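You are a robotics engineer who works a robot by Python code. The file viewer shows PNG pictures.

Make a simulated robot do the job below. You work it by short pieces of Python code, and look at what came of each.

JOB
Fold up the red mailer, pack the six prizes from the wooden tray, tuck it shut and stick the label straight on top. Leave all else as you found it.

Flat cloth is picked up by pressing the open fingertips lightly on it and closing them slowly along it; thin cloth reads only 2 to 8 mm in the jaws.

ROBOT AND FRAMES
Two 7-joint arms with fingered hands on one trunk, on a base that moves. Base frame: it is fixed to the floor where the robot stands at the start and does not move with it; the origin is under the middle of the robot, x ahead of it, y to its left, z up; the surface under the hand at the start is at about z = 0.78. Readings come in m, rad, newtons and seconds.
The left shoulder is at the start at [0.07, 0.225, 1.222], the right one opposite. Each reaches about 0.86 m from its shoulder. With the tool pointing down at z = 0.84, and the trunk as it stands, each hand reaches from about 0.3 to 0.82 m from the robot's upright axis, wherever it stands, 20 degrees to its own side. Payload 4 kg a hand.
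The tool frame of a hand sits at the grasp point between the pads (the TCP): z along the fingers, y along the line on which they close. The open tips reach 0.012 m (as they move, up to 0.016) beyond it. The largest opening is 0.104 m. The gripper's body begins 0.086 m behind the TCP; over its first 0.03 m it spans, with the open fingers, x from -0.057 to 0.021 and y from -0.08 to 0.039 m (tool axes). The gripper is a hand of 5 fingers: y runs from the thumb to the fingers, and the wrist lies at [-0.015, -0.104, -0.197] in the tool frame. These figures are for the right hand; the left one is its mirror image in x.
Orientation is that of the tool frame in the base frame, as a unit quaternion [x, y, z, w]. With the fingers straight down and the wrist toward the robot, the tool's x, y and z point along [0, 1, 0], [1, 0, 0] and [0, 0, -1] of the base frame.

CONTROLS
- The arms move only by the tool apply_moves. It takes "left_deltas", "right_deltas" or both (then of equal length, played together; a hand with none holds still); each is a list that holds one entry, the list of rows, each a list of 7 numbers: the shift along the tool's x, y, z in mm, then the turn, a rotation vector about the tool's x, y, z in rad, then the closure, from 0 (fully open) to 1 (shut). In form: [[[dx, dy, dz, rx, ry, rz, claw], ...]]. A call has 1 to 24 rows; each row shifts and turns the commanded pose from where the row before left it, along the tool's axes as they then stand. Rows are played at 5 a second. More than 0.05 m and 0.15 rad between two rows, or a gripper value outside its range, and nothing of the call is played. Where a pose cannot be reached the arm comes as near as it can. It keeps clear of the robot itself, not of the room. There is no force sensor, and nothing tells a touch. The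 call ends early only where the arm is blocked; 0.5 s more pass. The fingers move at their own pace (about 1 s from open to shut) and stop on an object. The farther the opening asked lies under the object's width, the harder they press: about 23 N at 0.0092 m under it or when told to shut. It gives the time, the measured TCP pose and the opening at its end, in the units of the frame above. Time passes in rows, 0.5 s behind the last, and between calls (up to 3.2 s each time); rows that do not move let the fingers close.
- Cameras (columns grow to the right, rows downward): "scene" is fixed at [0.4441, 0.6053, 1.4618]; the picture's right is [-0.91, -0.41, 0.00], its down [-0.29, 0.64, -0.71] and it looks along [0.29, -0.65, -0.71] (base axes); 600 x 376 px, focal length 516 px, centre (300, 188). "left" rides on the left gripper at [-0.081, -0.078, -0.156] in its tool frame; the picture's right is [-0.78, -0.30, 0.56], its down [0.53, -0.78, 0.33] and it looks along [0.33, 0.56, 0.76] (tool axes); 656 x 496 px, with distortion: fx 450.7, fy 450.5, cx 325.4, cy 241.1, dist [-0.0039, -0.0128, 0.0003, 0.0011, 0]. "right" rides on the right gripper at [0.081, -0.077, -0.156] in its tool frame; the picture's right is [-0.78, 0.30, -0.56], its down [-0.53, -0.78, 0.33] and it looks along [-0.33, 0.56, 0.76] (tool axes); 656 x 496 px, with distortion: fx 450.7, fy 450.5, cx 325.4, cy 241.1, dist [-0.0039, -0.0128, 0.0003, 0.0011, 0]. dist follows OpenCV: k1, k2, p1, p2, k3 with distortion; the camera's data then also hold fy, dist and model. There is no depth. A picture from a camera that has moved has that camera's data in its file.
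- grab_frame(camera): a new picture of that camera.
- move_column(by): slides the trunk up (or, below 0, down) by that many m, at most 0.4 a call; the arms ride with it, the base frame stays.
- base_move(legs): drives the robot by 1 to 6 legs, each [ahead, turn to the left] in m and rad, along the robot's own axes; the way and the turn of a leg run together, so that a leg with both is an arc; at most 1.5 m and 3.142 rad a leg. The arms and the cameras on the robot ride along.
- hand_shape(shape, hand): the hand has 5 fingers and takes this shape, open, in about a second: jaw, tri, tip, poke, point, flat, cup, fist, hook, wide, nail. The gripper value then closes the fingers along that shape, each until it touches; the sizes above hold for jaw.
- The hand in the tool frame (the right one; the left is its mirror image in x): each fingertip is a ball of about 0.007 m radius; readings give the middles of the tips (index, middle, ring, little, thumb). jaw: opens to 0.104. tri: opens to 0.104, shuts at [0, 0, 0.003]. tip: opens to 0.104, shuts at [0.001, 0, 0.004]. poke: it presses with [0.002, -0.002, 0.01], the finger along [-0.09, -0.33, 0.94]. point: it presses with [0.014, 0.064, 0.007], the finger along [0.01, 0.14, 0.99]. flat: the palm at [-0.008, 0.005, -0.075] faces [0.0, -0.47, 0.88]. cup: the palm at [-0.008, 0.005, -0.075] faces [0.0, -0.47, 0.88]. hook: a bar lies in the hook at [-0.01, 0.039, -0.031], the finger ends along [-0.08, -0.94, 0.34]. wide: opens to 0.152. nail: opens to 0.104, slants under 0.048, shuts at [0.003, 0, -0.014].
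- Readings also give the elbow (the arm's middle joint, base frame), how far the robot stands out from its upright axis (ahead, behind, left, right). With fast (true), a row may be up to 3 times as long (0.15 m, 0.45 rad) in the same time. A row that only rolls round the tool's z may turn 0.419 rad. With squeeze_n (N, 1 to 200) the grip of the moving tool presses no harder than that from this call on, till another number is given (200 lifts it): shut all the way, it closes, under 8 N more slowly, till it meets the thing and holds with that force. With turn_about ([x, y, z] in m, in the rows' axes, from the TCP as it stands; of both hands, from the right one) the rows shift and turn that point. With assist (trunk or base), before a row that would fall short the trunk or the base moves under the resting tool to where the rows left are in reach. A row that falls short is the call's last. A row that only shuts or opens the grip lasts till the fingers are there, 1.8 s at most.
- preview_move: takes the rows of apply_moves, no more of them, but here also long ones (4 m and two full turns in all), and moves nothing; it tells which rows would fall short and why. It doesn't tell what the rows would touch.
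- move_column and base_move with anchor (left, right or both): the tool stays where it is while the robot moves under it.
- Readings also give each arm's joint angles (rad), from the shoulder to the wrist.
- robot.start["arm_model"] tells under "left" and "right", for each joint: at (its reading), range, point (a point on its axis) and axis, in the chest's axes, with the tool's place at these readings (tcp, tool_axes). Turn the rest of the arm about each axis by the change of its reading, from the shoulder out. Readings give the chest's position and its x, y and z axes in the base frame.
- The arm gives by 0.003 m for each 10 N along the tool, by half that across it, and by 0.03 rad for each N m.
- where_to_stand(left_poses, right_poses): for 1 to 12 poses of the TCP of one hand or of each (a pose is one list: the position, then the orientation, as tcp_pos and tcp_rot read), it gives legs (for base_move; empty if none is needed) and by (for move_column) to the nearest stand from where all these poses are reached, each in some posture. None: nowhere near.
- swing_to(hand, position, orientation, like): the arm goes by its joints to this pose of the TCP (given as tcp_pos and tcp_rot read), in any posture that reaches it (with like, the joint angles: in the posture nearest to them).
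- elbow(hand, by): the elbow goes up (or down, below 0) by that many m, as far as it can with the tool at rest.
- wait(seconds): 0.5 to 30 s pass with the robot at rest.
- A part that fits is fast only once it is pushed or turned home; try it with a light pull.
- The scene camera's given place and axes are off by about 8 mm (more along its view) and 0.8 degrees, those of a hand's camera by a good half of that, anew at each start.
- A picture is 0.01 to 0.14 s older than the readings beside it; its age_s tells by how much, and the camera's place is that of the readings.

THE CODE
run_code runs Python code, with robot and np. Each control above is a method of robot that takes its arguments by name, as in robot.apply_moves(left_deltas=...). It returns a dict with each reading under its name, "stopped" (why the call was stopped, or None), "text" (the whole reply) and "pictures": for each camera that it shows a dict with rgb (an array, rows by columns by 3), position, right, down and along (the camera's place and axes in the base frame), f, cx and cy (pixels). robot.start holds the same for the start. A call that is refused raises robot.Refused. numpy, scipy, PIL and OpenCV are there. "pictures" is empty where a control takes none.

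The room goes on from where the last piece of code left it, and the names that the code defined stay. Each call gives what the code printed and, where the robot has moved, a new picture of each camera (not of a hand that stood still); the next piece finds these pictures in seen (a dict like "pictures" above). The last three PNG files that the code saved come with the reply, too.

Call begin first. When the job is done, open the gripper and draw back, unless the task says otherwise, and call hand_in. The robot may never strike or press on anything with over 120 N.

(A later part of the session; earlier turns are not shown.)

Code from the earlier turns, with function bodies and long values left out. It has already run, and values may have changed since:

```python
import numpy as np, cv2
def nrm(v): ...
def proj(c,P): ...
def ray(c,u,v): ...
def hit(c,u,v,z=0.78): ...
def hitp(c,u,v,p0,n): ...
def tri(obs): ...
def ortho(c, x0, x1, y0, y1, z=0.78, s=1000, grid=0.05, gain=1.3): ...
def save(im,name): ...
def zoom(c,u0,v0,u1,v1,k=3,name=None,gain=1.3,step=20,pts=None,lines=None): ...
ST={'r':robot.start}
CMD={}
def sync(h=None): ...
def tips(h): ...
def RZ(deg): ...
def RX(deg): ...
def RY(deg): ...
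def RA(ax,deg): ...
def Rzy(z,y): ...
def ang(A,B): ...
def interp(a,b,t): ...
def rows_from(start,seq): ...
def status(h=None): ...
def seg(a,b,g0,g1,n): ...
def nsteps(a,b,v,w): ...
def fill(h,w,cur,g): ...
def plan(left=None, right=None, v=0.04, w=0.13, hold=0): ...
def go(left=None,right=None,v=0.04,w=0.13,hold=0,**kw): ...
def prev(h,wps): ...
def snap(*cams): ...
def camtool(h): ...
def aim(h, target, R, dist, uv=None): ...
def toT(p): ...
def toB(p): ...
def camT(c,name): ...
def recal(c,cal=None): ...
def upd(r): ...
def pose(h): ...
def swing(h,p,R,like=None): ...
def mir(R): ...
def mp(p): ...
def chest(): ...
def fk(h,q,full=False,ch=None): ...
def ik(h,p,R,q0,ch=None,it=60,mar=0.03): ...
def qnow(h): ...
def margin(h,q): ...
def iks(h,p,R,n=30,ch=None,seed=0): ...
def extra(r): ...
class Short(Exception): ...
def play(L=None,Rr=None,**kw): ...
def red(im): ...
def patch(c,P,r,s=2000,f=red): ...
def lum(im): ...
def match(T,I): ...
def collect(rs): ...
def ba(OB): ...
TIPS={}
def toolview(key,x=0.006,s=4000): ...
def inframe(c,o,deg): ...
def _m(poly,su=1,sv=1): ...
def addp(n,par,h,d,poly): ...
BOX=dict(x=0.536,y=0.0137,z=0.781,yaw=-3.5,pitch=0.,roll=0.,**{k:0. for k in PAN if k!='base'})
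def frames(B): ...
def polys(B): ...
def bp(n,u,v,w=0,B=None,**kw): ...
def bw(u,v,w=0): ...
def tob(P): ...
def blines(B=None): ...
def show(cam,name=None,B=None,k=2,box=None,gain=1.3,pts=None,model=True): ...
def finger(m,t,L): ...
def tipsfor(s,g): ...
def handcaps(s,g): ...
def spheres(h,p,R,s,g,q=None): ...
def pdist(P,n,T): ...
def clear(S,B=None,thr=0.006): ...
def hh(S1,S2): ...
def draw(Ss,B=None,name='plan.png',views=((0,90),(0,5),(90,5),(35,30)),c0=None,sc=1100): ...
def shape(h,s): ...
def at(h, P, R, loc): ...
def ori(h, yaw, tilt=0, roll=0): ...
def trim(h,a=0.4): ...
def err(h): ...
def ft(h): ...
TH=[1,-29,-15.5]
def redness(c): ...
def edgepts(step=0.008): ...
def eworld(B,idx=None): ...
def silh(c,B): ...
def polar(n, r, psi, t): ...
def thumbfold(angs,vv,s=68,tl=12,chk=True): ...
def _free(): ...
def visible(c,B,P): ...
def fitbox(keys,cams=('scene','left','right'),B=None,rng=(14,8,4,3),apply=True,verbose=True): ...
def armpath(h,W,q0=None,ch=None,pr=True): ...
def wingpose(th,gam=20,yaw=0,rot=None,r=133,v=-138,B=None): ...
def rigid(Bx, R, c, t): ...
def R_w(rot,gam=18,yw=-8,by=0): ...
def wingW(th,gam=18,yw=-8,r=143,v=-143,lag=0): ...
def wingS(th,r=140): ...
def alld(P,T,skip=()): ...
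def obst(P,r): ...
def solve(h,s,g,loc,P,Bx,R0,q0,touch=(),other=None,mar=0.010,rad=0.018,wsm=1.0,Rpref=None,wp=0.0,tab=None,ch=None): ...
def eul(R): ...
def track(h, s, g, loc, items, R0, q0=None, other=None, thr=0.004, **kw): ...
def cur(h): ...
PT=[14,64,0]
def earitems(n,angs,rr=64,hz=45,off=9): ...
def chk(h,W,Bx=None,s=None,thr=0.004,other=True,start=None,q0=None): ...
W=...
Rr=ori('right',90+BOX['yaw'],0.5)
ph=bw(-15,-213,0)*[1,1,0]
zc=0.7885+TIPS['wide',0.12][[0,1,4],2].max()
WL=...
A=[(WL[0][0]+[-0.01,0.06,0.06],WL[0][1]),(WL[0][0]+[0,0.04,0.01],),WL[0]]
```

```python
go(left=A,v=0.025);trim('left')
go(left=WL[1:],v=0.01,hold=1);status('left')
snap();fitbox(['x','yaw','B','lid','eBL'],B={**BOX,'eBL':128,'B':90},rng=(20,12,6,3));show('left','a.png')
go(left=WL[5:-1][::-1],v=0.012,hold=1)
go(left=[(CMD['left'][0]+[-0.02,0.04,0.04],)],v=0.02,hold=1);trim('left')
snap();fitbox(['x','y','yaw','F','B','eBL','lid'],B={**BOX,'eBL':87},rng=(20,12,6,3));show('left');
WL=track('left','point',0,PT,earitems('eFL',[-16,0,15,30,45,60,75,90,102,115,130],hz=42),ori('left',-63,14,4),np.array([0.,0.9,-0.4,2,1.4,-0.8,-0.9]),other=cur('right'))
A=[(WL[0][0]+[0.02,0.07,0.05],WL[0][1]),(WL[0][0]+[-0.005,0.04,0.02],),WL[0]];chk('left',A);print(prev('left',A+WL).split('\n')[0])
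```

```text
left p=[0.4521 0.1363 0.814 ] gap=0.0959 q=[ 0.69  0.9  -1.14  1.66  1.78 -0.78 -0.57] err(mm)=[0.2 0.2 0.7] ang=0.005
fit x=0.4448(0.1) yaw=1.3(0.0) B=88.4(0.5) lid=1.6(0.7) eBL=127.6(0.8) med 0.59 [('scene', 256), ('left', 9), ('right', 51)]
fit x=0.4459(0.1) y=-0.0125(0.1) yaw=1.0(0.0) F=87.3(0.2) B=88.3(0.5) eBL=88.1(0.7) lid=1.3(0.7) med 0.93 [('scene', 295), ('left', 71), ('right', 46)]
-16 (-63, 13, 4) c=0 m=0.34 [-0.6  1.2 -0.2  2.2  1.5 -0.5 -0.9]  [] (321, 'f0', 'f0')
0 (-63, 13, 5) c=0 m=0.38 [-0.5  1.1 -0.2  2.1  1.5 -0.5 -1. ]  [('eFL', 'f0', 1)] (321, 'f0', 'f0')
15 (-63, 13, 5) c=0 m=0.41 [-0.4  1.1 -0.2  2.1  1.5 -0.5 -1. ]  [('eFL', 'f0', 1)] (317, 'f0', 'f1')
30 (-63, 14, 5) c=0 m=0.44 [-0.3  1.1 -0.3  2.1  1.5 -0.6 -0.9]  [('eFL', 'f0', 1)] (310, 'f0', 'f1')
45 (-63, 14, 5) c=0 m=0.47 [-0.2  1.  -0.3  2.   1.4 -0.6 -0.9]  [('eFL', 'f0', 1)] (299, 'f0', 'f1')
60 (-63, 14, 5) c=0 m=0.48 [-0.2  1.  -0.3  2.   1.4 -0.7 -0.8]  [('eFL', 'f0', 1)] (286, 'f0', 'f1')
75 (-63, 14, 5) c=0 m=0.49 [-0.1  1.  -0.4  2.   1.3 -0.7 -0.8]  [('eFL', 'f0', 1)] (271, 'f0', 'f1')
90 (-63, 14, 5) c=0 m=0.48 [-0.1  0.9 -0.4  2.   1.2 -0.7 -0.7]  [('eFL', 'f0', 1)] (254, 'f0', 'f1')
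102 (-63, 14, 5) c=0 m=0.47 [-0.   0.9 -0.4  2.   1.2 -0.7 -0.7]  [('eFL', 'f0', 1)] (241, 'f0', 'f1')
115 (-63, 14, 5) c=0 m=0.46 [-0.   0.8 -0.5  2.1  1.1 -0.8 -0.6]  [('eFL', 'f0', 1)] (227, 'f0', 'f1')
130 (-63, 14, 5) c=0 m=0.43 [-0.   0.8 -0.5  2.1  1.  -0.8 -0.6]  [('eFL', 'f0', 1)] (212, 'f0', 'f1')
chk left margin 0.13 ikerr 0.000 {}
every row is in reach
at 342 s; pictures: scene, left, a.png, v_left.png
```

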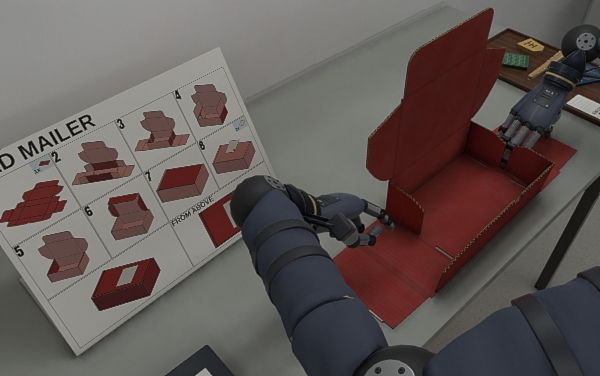

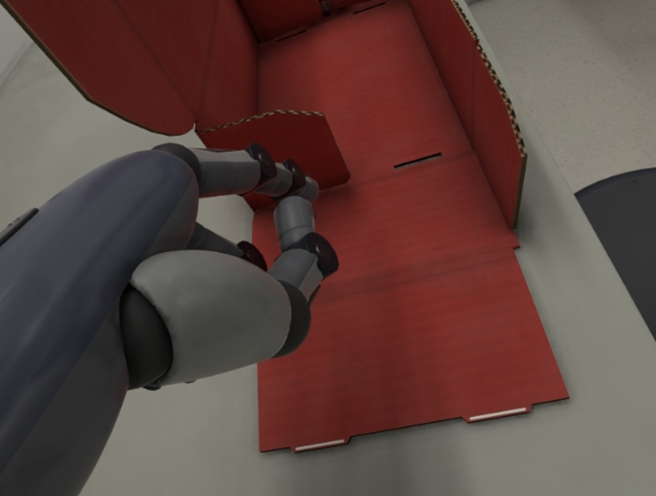

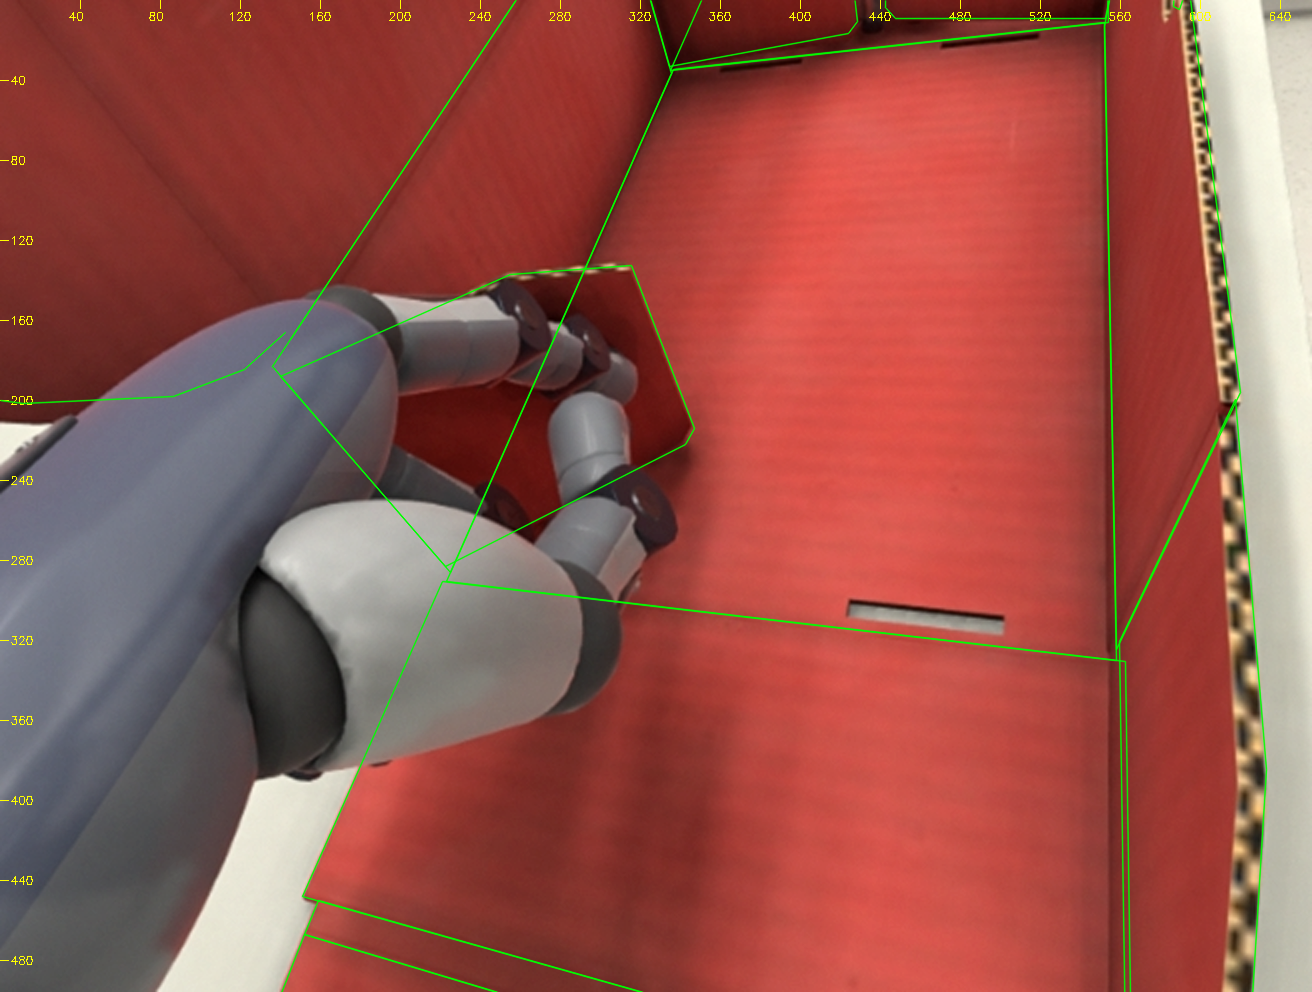

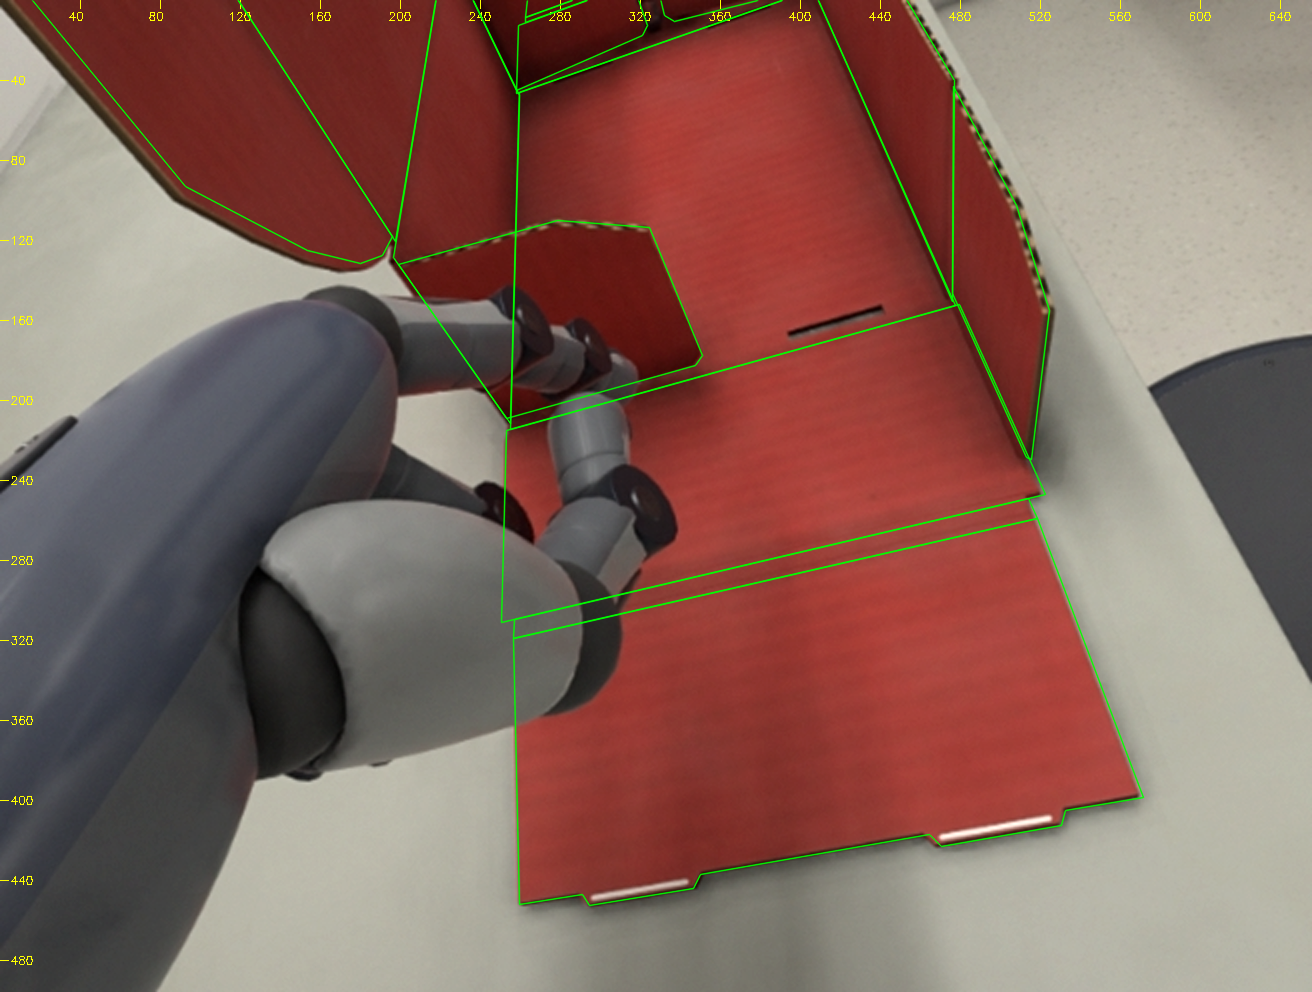

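```python
go(left=A,v=0.025);trim('left')
go(left=WL[1:],v=0.01,hold=1);status('left')
snap();fitbox(['x','yaw','F','eFL'],B={**BOX,'eFL':129},rng=(20,12,6,3))
go(left=WL[5:-1][::-1],v=0.012,hold=1)
go(left=[(CMD['left'][0]+[0.03,0.05,0.07],)],v=0.02,hold=1);trim('left')
go(right=[(CMD['right'][0]+[0,0,0.02],)],v=0.01);go(right=[(CMD['right'][0]+[0,-0.04,0.10],ori('right',65,10))],v=0.03,hold=1);trim('right')
snap();fitbox(['x','y','yaw','F','B','eBL','eFL','eBR','eFR','lid','wL','wR'],B={**BOX,'eFL':87},rng=(14,8,4,3));show('left');show('right');
```

```text
left p=[0.398  0.1376 0.8127] gap=0.0000 q=[ 0.56  1.11 -1.27  2.08  0.86 -0.38 -0.07] err(mm)=[-1.   0.4  1.1] ang=0.007
fit x=0.4451(0.1) yaw=1.0(0.0) F=86.0(0.2) eFL=125.4(0.4) med 0.52 [('scene', 269), ('left', 80), ('right', 45)]
fit x=0.4452(0.1) y=-0.0128(0.1) yaw=0.9(0.0) F=83.3(0.2) B=87.0(0.3) eBL=87.8(0.4) eFL=84.2(0.7) eBR=84.5(0.4) eFR=83.0(0.5) lid=2.7(0.4) wL=0.1(0.7) wR=1.1(0.6) med 0.51 [('scene', 269), ('left', 125), ('right', 152)]
at 356 s; pictures: scene, right, left, v_left.png, v_right.png
```

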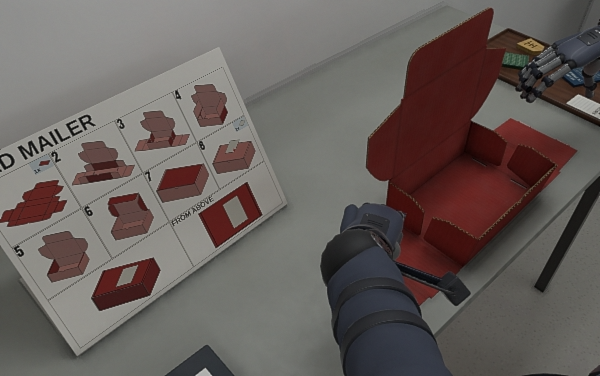

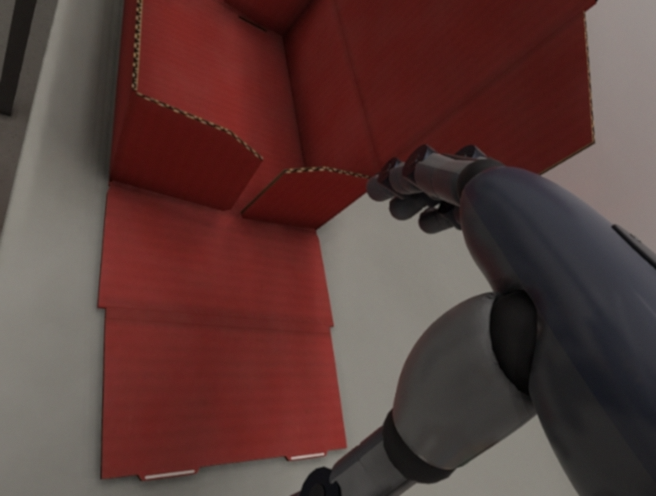

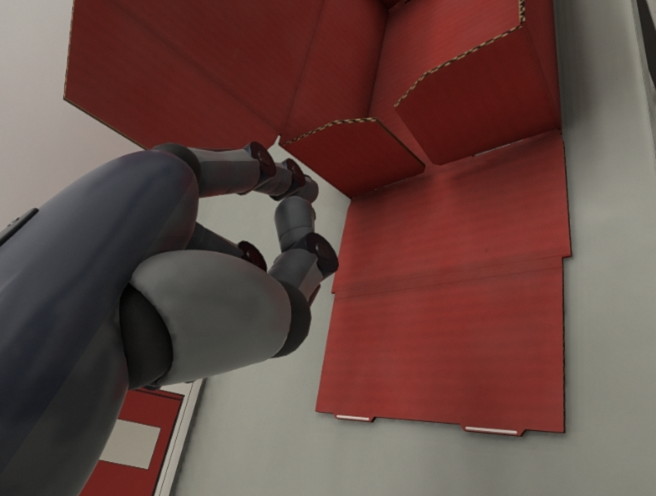

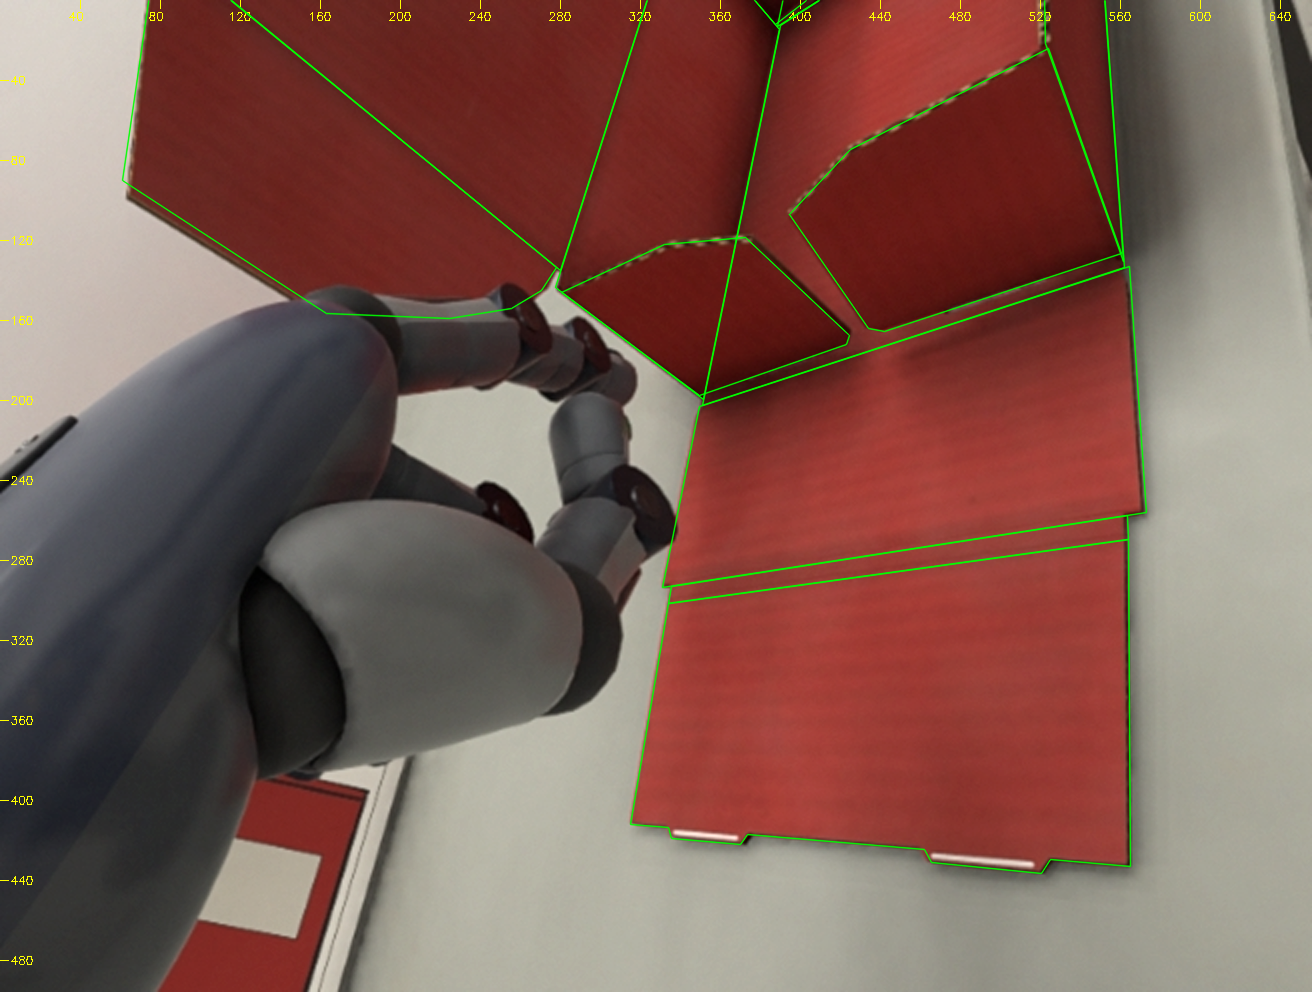

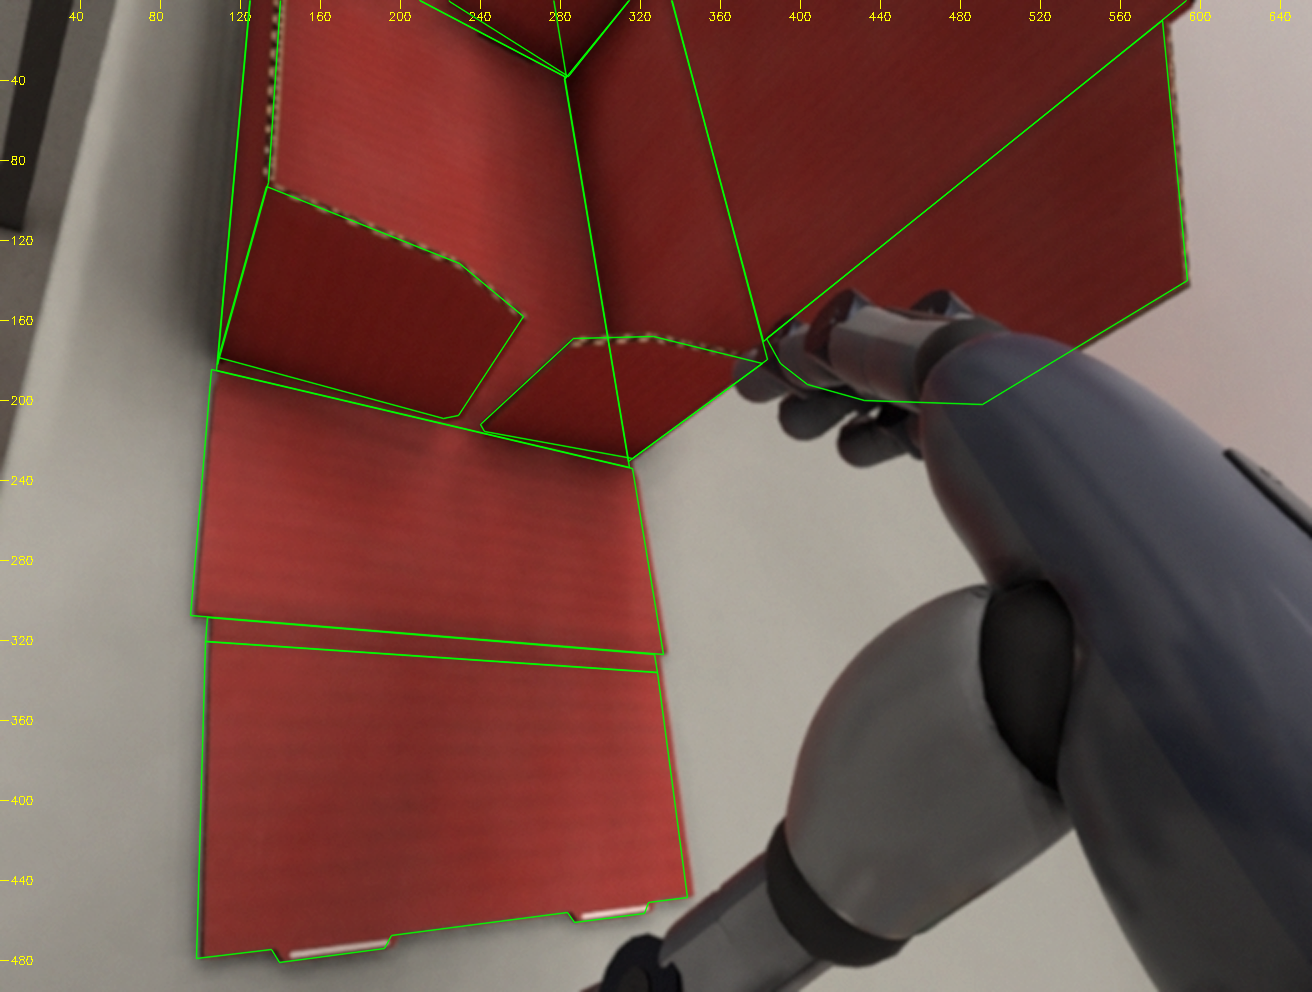

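```python
BOX.update(wL=0,wR=0,lid=1.5,B=88)
def sidest(sd,phi,al,B=None): return {**(B or BOX),'S'+sd:phi,'r'+sd:al/2,'I'+sd:al/2}
def sidept(sd,phi,al,d,off,u): return bp('I'+sd,u,(1 if sd=='L' else -1)*(215+d),-off,B=sidest(sd,phi,al))
Hl=(bw(-5,50,0)*[1,1,0]+[0,0,0.792],ori('left',-88,0))
ql=ik('left',*Hl,np.array([0.7,0.5,-1,1.5,1.3,-1,-0.8]))[0];SL=spheres('left',*Hl,'jaw',0.7,ql);print(clear(SL,thr=0.012))
stA=[(3,6),(12,16),(25,22),(40,24),(55,26),(70,28),(82,30),(89,34),(89,50),(89,65),(89,80),(89,95)]
q=np.array([0.3,0.8,-0.5,1.6,1.5,-1.0,-1.2]);WA=[]
for phi,al in stA:
    R=ori('right',88,24 if phi+al<120 else 20);P=sidept('R',phi,al,68,9,-25);p=at('right',P,R,TH);q,e=ik('right',p,R,q);S=spheres('right',p,R,'nail',0.58,q);WA.append((p,R))
    print(phi,al,tob(P).round(),np.round(q,1),clear(S,sidest('R',phi,al),thr=0.008),hh(S,SL),round(obst(S[0],S[1]).min(),3))
draw([S,SL],sidest('R',phi,al))
```

```text
[('base', 'f0', -1), ('base', 'f1', 0), ('base', 'th', 0), ('table', 'f0', 1), ('table', 'f1', 2), ('table', 'th', 2), ('base', 'f2', 3), ('table', 'f2', 5)]
3 6 [ -25. -283.    7.] [ 0.2  0.8 -0.4  1.4  2.  -1.3 -1.7] [('table', 'th', -5), ('IR', 'th', 1)] (208, 'f0', 'f1') -0.005
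12 16 [ -25. -277.   44.] [ 0.2  0.9 -0.4  1.5  2.  -1.3 -1.6] [('IR', 'th', 1)] (206, 'f0', 'f1') 0.031
25 22 [ -25. -259.   83.] [ 0.2  0.9 -0.4  1.6  2.  -1.3 -1.5] [('IR', 'th', 1)] (195, 'f0', 'f1') 0.07
40 24 [ -25. -231.  116.] [ 0.3  0.9 -0.4  1.7  2.  -1.2 -1.3] [('IR', 'th', 0)] (175, 'f0', 'palm') 0.104
55 26 [ -25. -195.  140.] [ 0.3  0.9 -0.4  1.8  1.9 -1.2 -1.2] [('IR', 'th', 0)] (151, 'f0', 'palm') 0.128
70 28 [ -25. -154.  153.] [ 0.4  0.8 -0.5  1.9  1.8 -1.2 -1.1] [('IR', 'th', 0)] (125, 'f0', 'palm') 0.141
82 30 [ -25. -119.  155.] [ 0.4  0.8 -0.6  1.9  1.7 -1.1 -1. ] [('IR', 'th', 0)] (102, 'f0', 'palm') 0.143
89 34 [-25. -96. 151.] [ 0.5  0.7 -0.7  2.   1.6 -1.1 -0.8] [('IR', 'th', 0)] (80, 'f0', 'palm') 0.14
89 50 [-25. -79. 140.] [ 0.5  0.7 -0.7  1.9  1.6 -1.1 -0.8] [('IR', 'th', 0)] (61, 'f0', 'palm') 0.13
89 65 [-25. -66. 126.] [ 0.5  0.7 -0.7  1.9  1.5 -1.1 -0.8] [('IR', 'th', 0)] (43, 'f0', 'palm') 0.116
89 80 [-25. -58. 110.] [ 0.5  0.6 -0.7  1.9  1.5 -1.1 -0.9] [('IR', 'th', 0)] (25, 'f0', 'palm') 0.099
89 95 [-25. -53.  92.] [ 0.5  0.6 -0.8  1.9  1.5 -1.  -0.9] [('IR', 'th', -5)] (9, 'f0', 'palm') 0.081
at 356 s; pictures: plan.png
```

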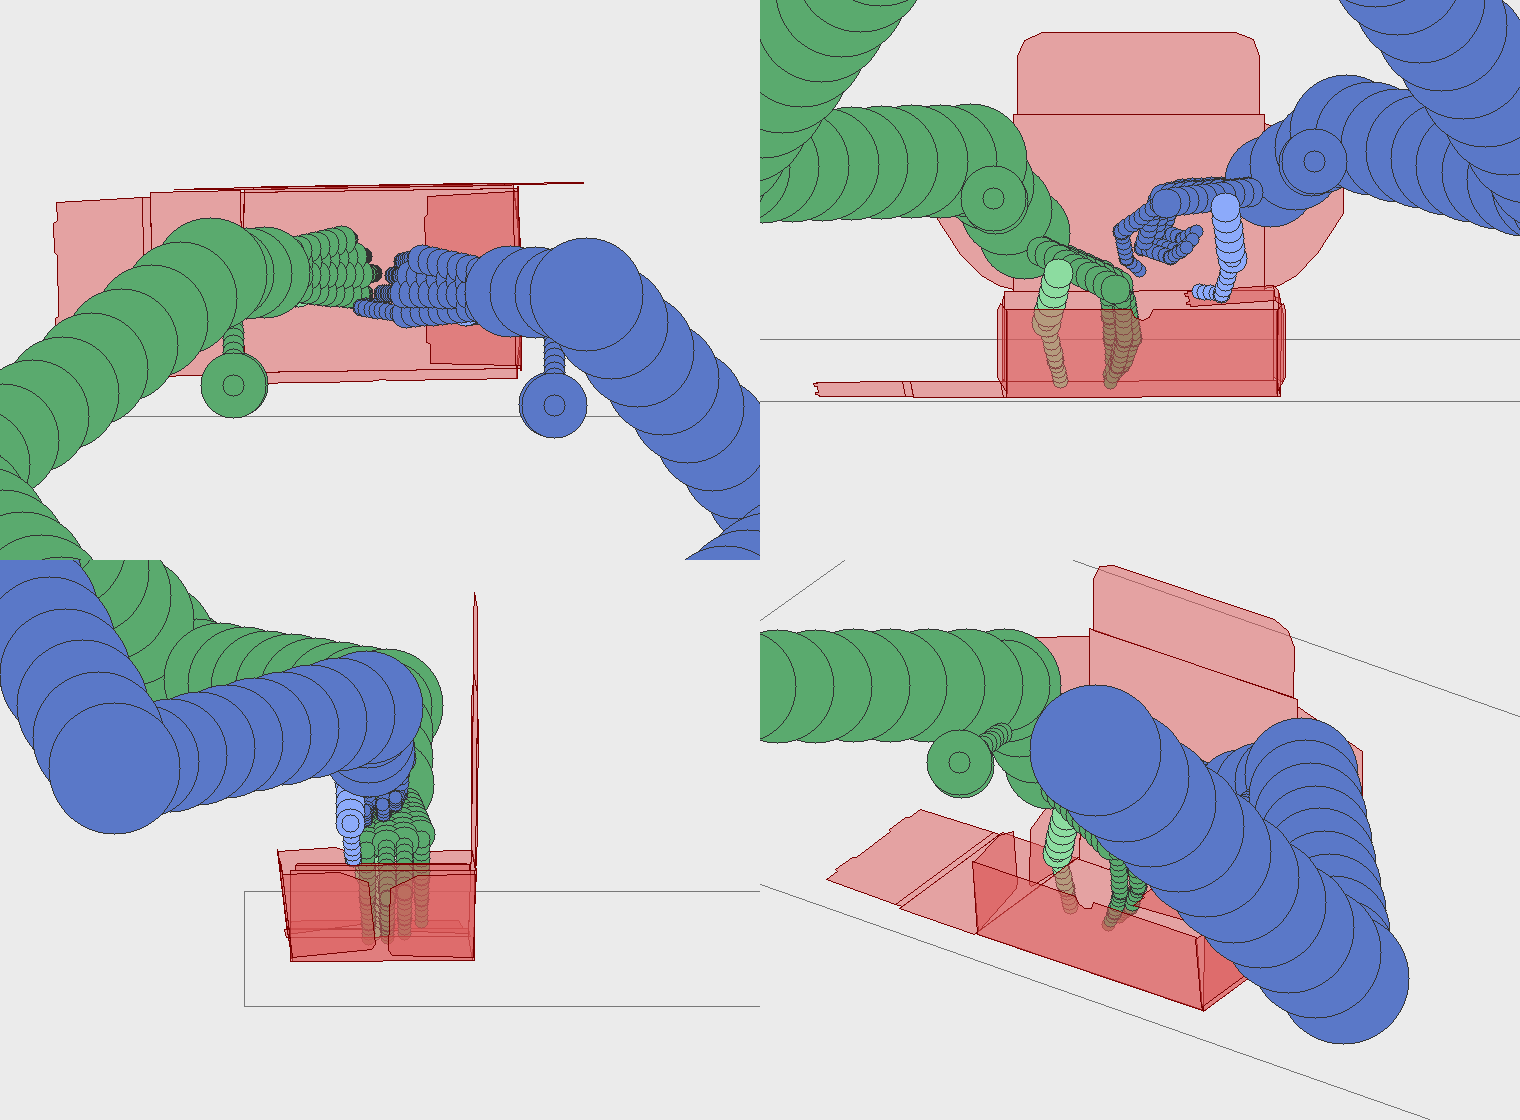

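```python
go(left=[([0.42,0.17,0.95],ori('left',-25,8))],right=[([0.45,-0.33,0.90],ori('right',88,25))],v=0.03)
shape('left','jaw');shape('right','nail');go(right=[(None,None,0.58)],hold=1);trim('left');trim('right');print(ft('right').tolist())
Rl=ori('left',BOX['yaw'],6);pl=bp('F',-82-40,-25,-1)
Rr=ori('right',88,30);pr=at('right',bw(-18,-310,0)*[1,1,0]+[0,0,0.80],Rr,TH)
chk('left',[(pl+[0,0,0.08],Rl,0.65),(pl,)]);chk('right',[(pr+[0,0,0.03],Rr),(pr,)])
go(left=[(pl+[0,0,0.08],Rl,0.65)],right=[(pr+[0,0,0.03],Rr)],hold=1);trim('left');trim('right')
go(left=[(pl,)],right=[(pr,)],v=0.015,hold=1)
go(left=[(None,None,1.0)],hold=3,squeeze_n=20);status();print(tob(tips('right'))[[0,4]])
snap();fitbox(['x','y','yaw','F','B','lid']);B_flat=dict(BOX)
```

```text
[[0.3, 29.3, -14.3], [-9.0, -4.3, -46.2], [-25.5, -7.0, -54.8], [-35.6, -8.9, -62.1], [1.8, -29.3, -15.1]]
chk left margin 0.03 ikerr 0.002 {}
chk right margin 0.44 ikerr 0.000 {}
left p=[ 0.3567 -0.0397  0.8209] gap=0.0000 q=[ 0.38  0.21 -1.33  2.05 -0.32 -1.76  1.28] err(mm)=[-1.3 -0.4  0.3] ang=0.005
right p=[ 0.4341 -0.2898  0.8025] gap=0.0428 q=[ 0.23  0.75 -0.25  1.24  1.96 -1.52 -1.74] err(mm)=[-0.4  0.5  1.4] ang=0.003
[[ -15.112  -258.4579   48.5123]
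 [ -18.6025 -310.1679   20.067 ]]
fit x=0.4429(0.1) y=-0.0103(0.2) yaw=2.8(0.0) F=80.3(0.3) B=87.9(0.3) lid=1.7(0.4) med 0.48 [('scene', 245), ('left', 11), ('right', 150)]
at 370 s; pictures: scene, right, left
```

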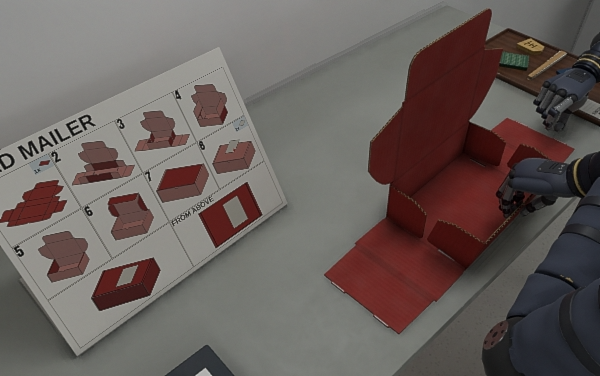

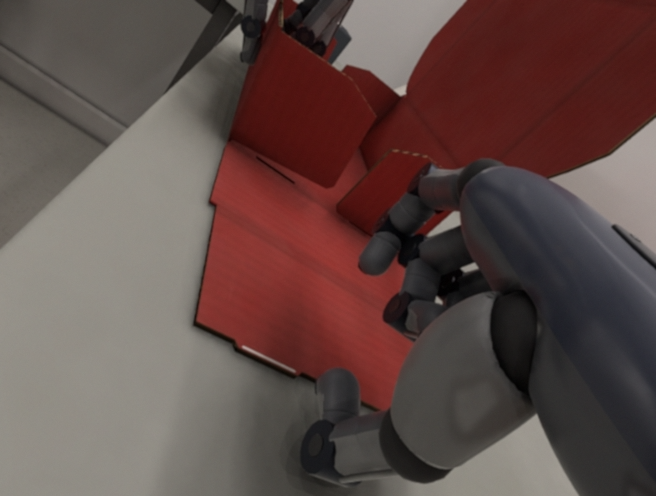

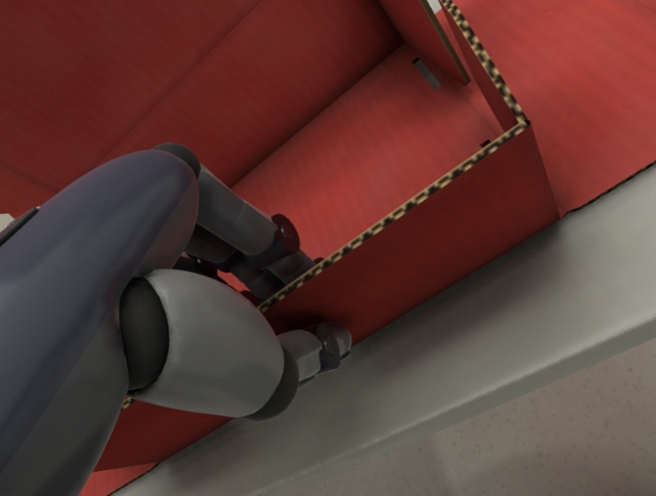

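```python
go(left=[(pl+[0.007,0,0.024],RX(-1.5)@RY(3)@Rl),(pl+[0.018,0,0.047],RX(-3)@RY(7)@Rl)],v=0.008,hold=1);status('left')
snap();b=rigid(BOX,RY(17),bw(82,0,0),np.zeros(3))
b=fitbox(['x','y','z','yaw','pitch','roll','F','B','lid'],B=b,rng=(20,12,6,3),apply=False);show('right',B=b);show('scene',k=3,B=b)
print(bp('IR',-18,-293,B=b),tips('right')[[0,4]],clear(cur('right'),b,thr=0.02))
```

```text
left p=[ 0.3753 -0.0384  0.8677] gap=0.0000 q=[ 0.44  0.17 -1.16  2.12 -0.1  -1.86  1.18] err(mm)=[-0.7  0.9  0.1] ang=0.006
fit x=0.4426(0.3) y=-0.0021(0.2) z=0.8056(0.3) yaw=8.1(0.1) pitch=17.3(0.1) roll=0.0(0.1) F=77.2(0.3) B=86.9(0.5) lid=3.4(0.6) med 0.62 [('scene', 236), ('left', 25), ('right', 98)]
[ 0.4668 -0.2946  0.8108] [[ 0.4346 -0.2715  0.8298]
 [ 0.432  -0.3233  0.8014]] [('IR', 'f0', 1), ('IR', 'f1', 7), ('table', 'th', 7), ('IR', 'f2', 17), ('IR', 'th', 20)]
at 372 s; pictures: scene, left, v_right.png, v_scene.png
```

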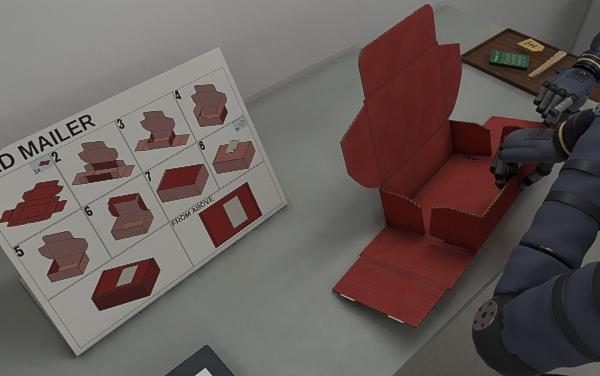

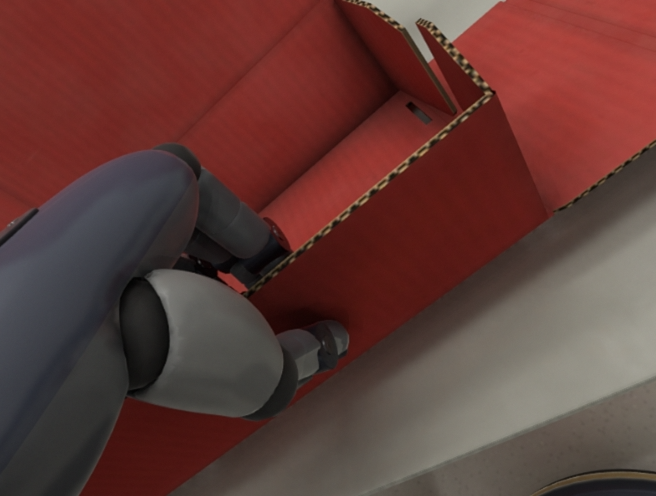

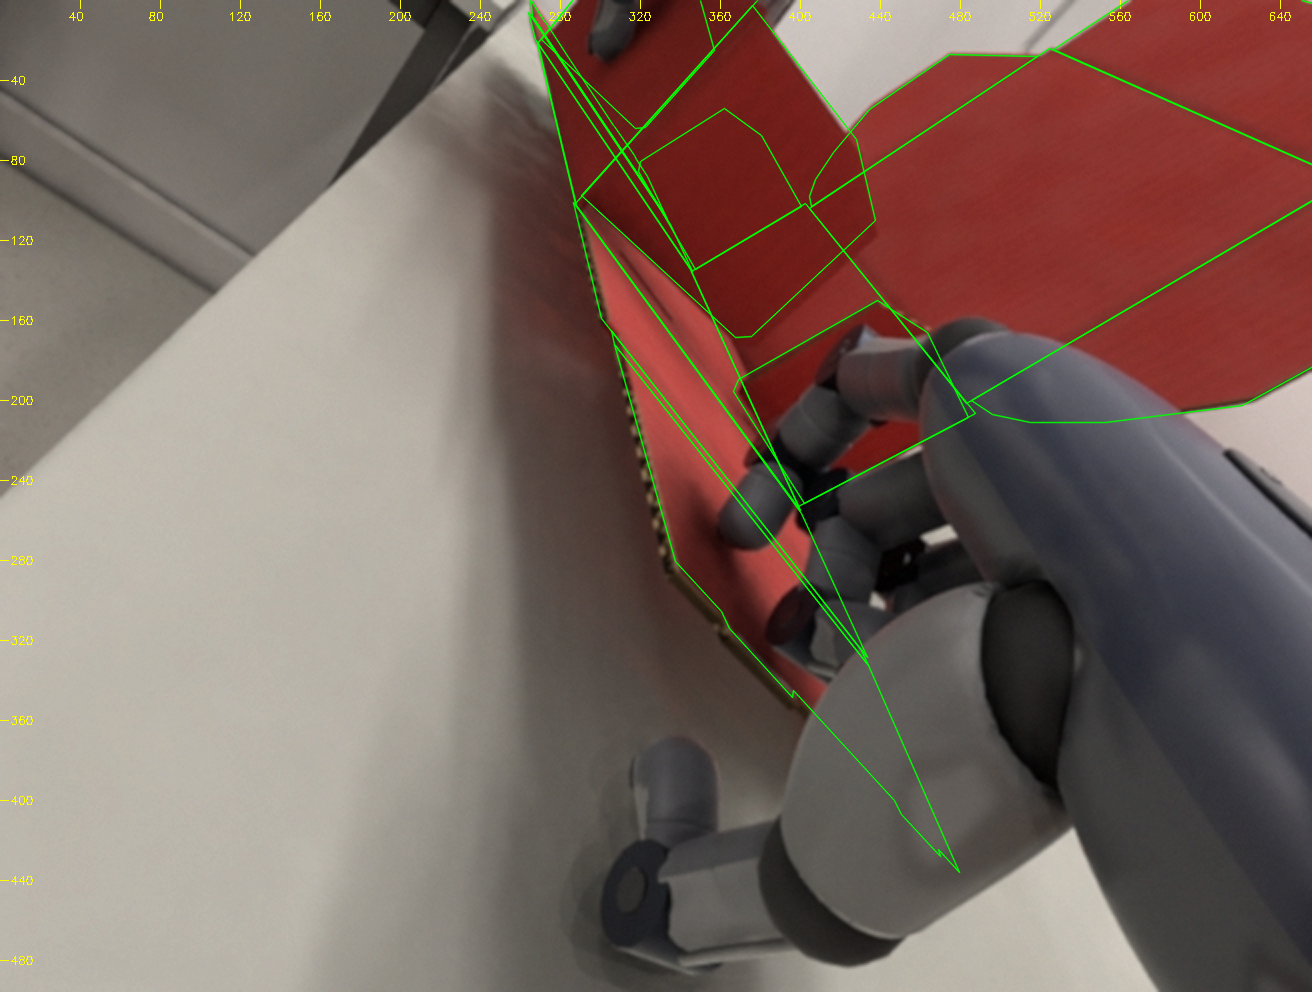

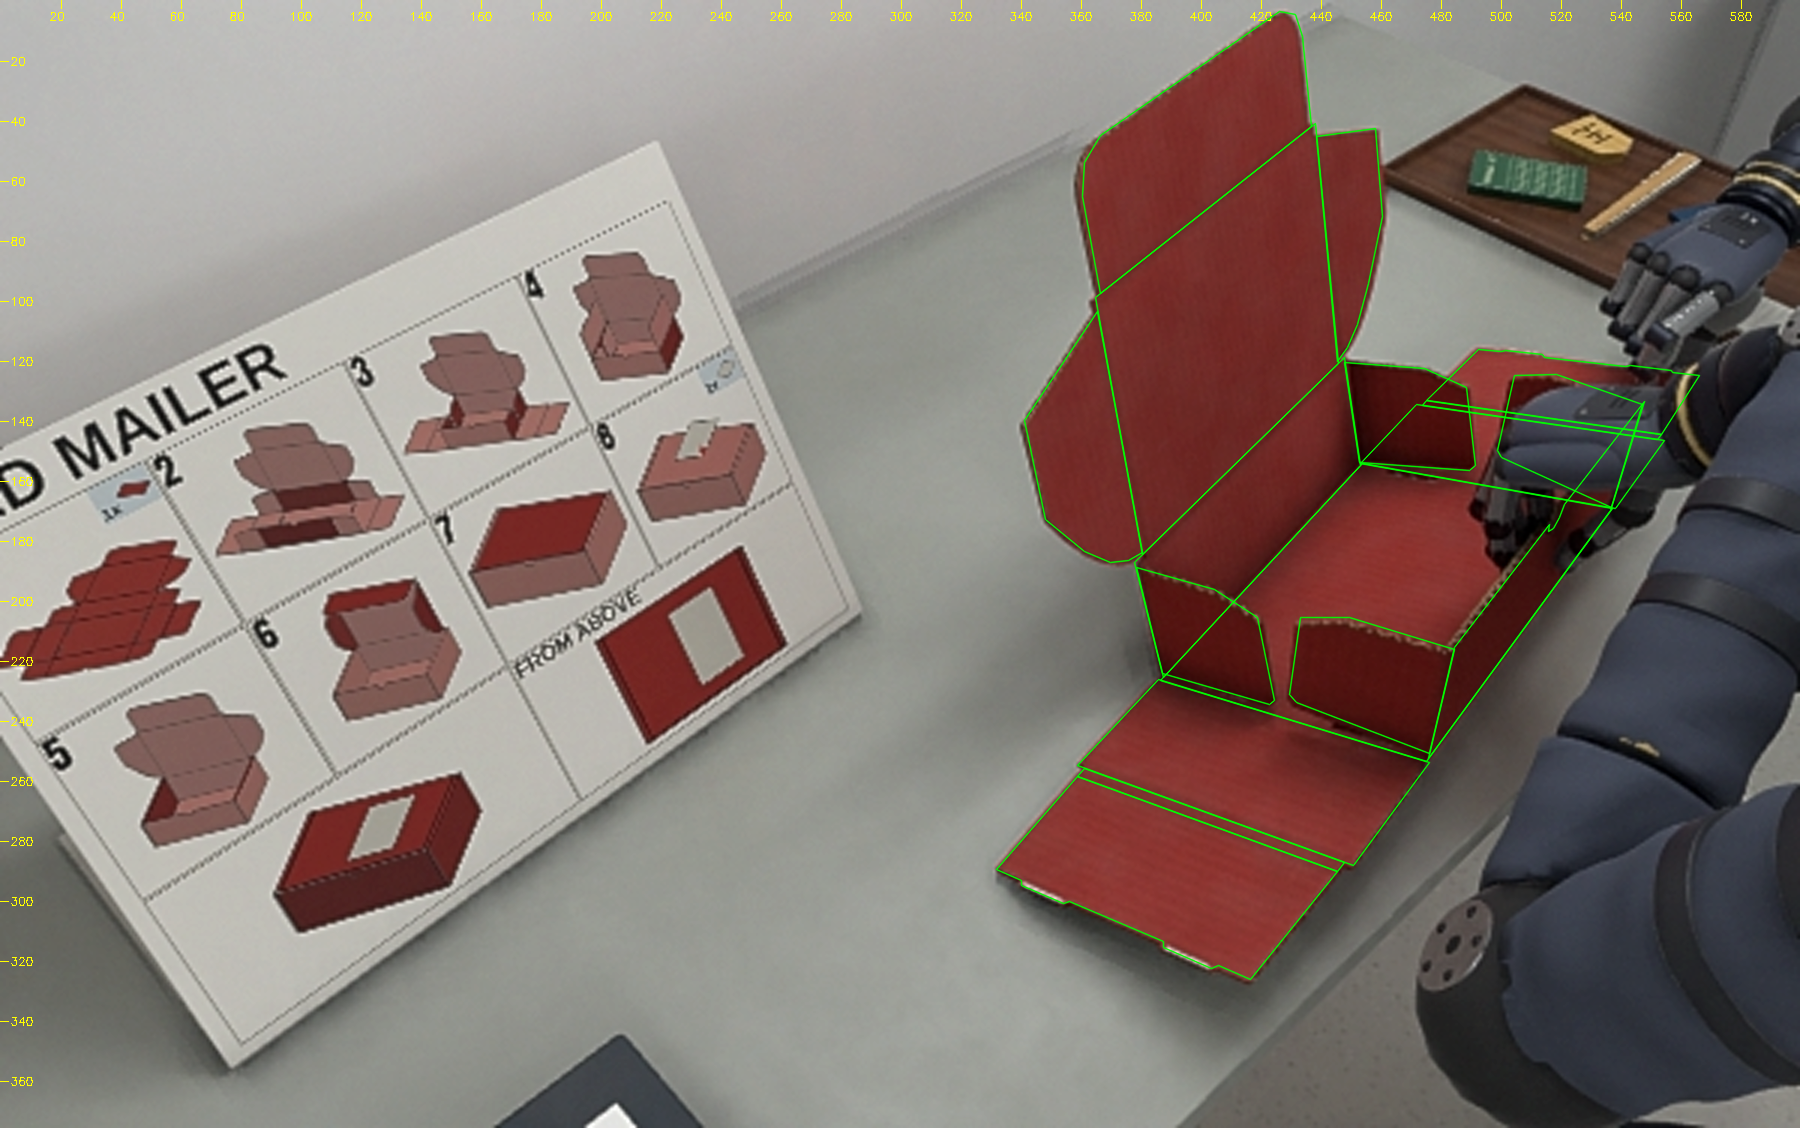

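```python
Rr=ori('right',92,30)
go(right=[(at('right',[0.445,-0.315,0.801],Rr,TH),Rr),(at('right',[0.445,-0.287,0.801],Rr,TH),Rr)],v=0.008,hold=1)
snap('right');show('right','a.png',model=False)
go(left=[(pl+[0.007,0,0.024],RX(-1.5)@RY(3)@Rl),(pl+[0.001,0,0.003],RZ(-3)@RY(3)@Rl)],v=0.008,hold=1)
go(left=[(None,None,0.62)],hold=1);go(left=[(CMD['left'][0]+[0,0,0.07],ori('left',0,6))],v=0.02);trim('left')
snap();b=fitbox(['x','y','z','yaw','pitch','roll','F','B','lid','SR','IR'],B={**B_flat,'yaw':4,'roll':-1,'SR':5},rng=(20,12,6,3),apply=False);show('right',B=b);
print(bp('IR',-18,-293,B=b),tips('right')[[0,4]])
```

```text
fit x=0.4387(0.1) y=-0.011(0.2) z=0.7823(0.3) yaw=2.8(0.0) pitch=-0.2(0.2) roll=-0.8(0.1) F=86.3(0.3) B=86.3(0.3) lid=1.8(0.4) SR=7.7(0.5) IR=3.6(1.0) med 0.43 [('scene', 295), ('left', 116), ('right', 159)]
[ 0.4346 -0.3018  0.8134] [[ 0.4437 -0.2354  0.8293]
 [ 0.4447 -0.2869  0.8009]]
at 379 s; pictures: scene, right, left, a.png, v_right.png
```

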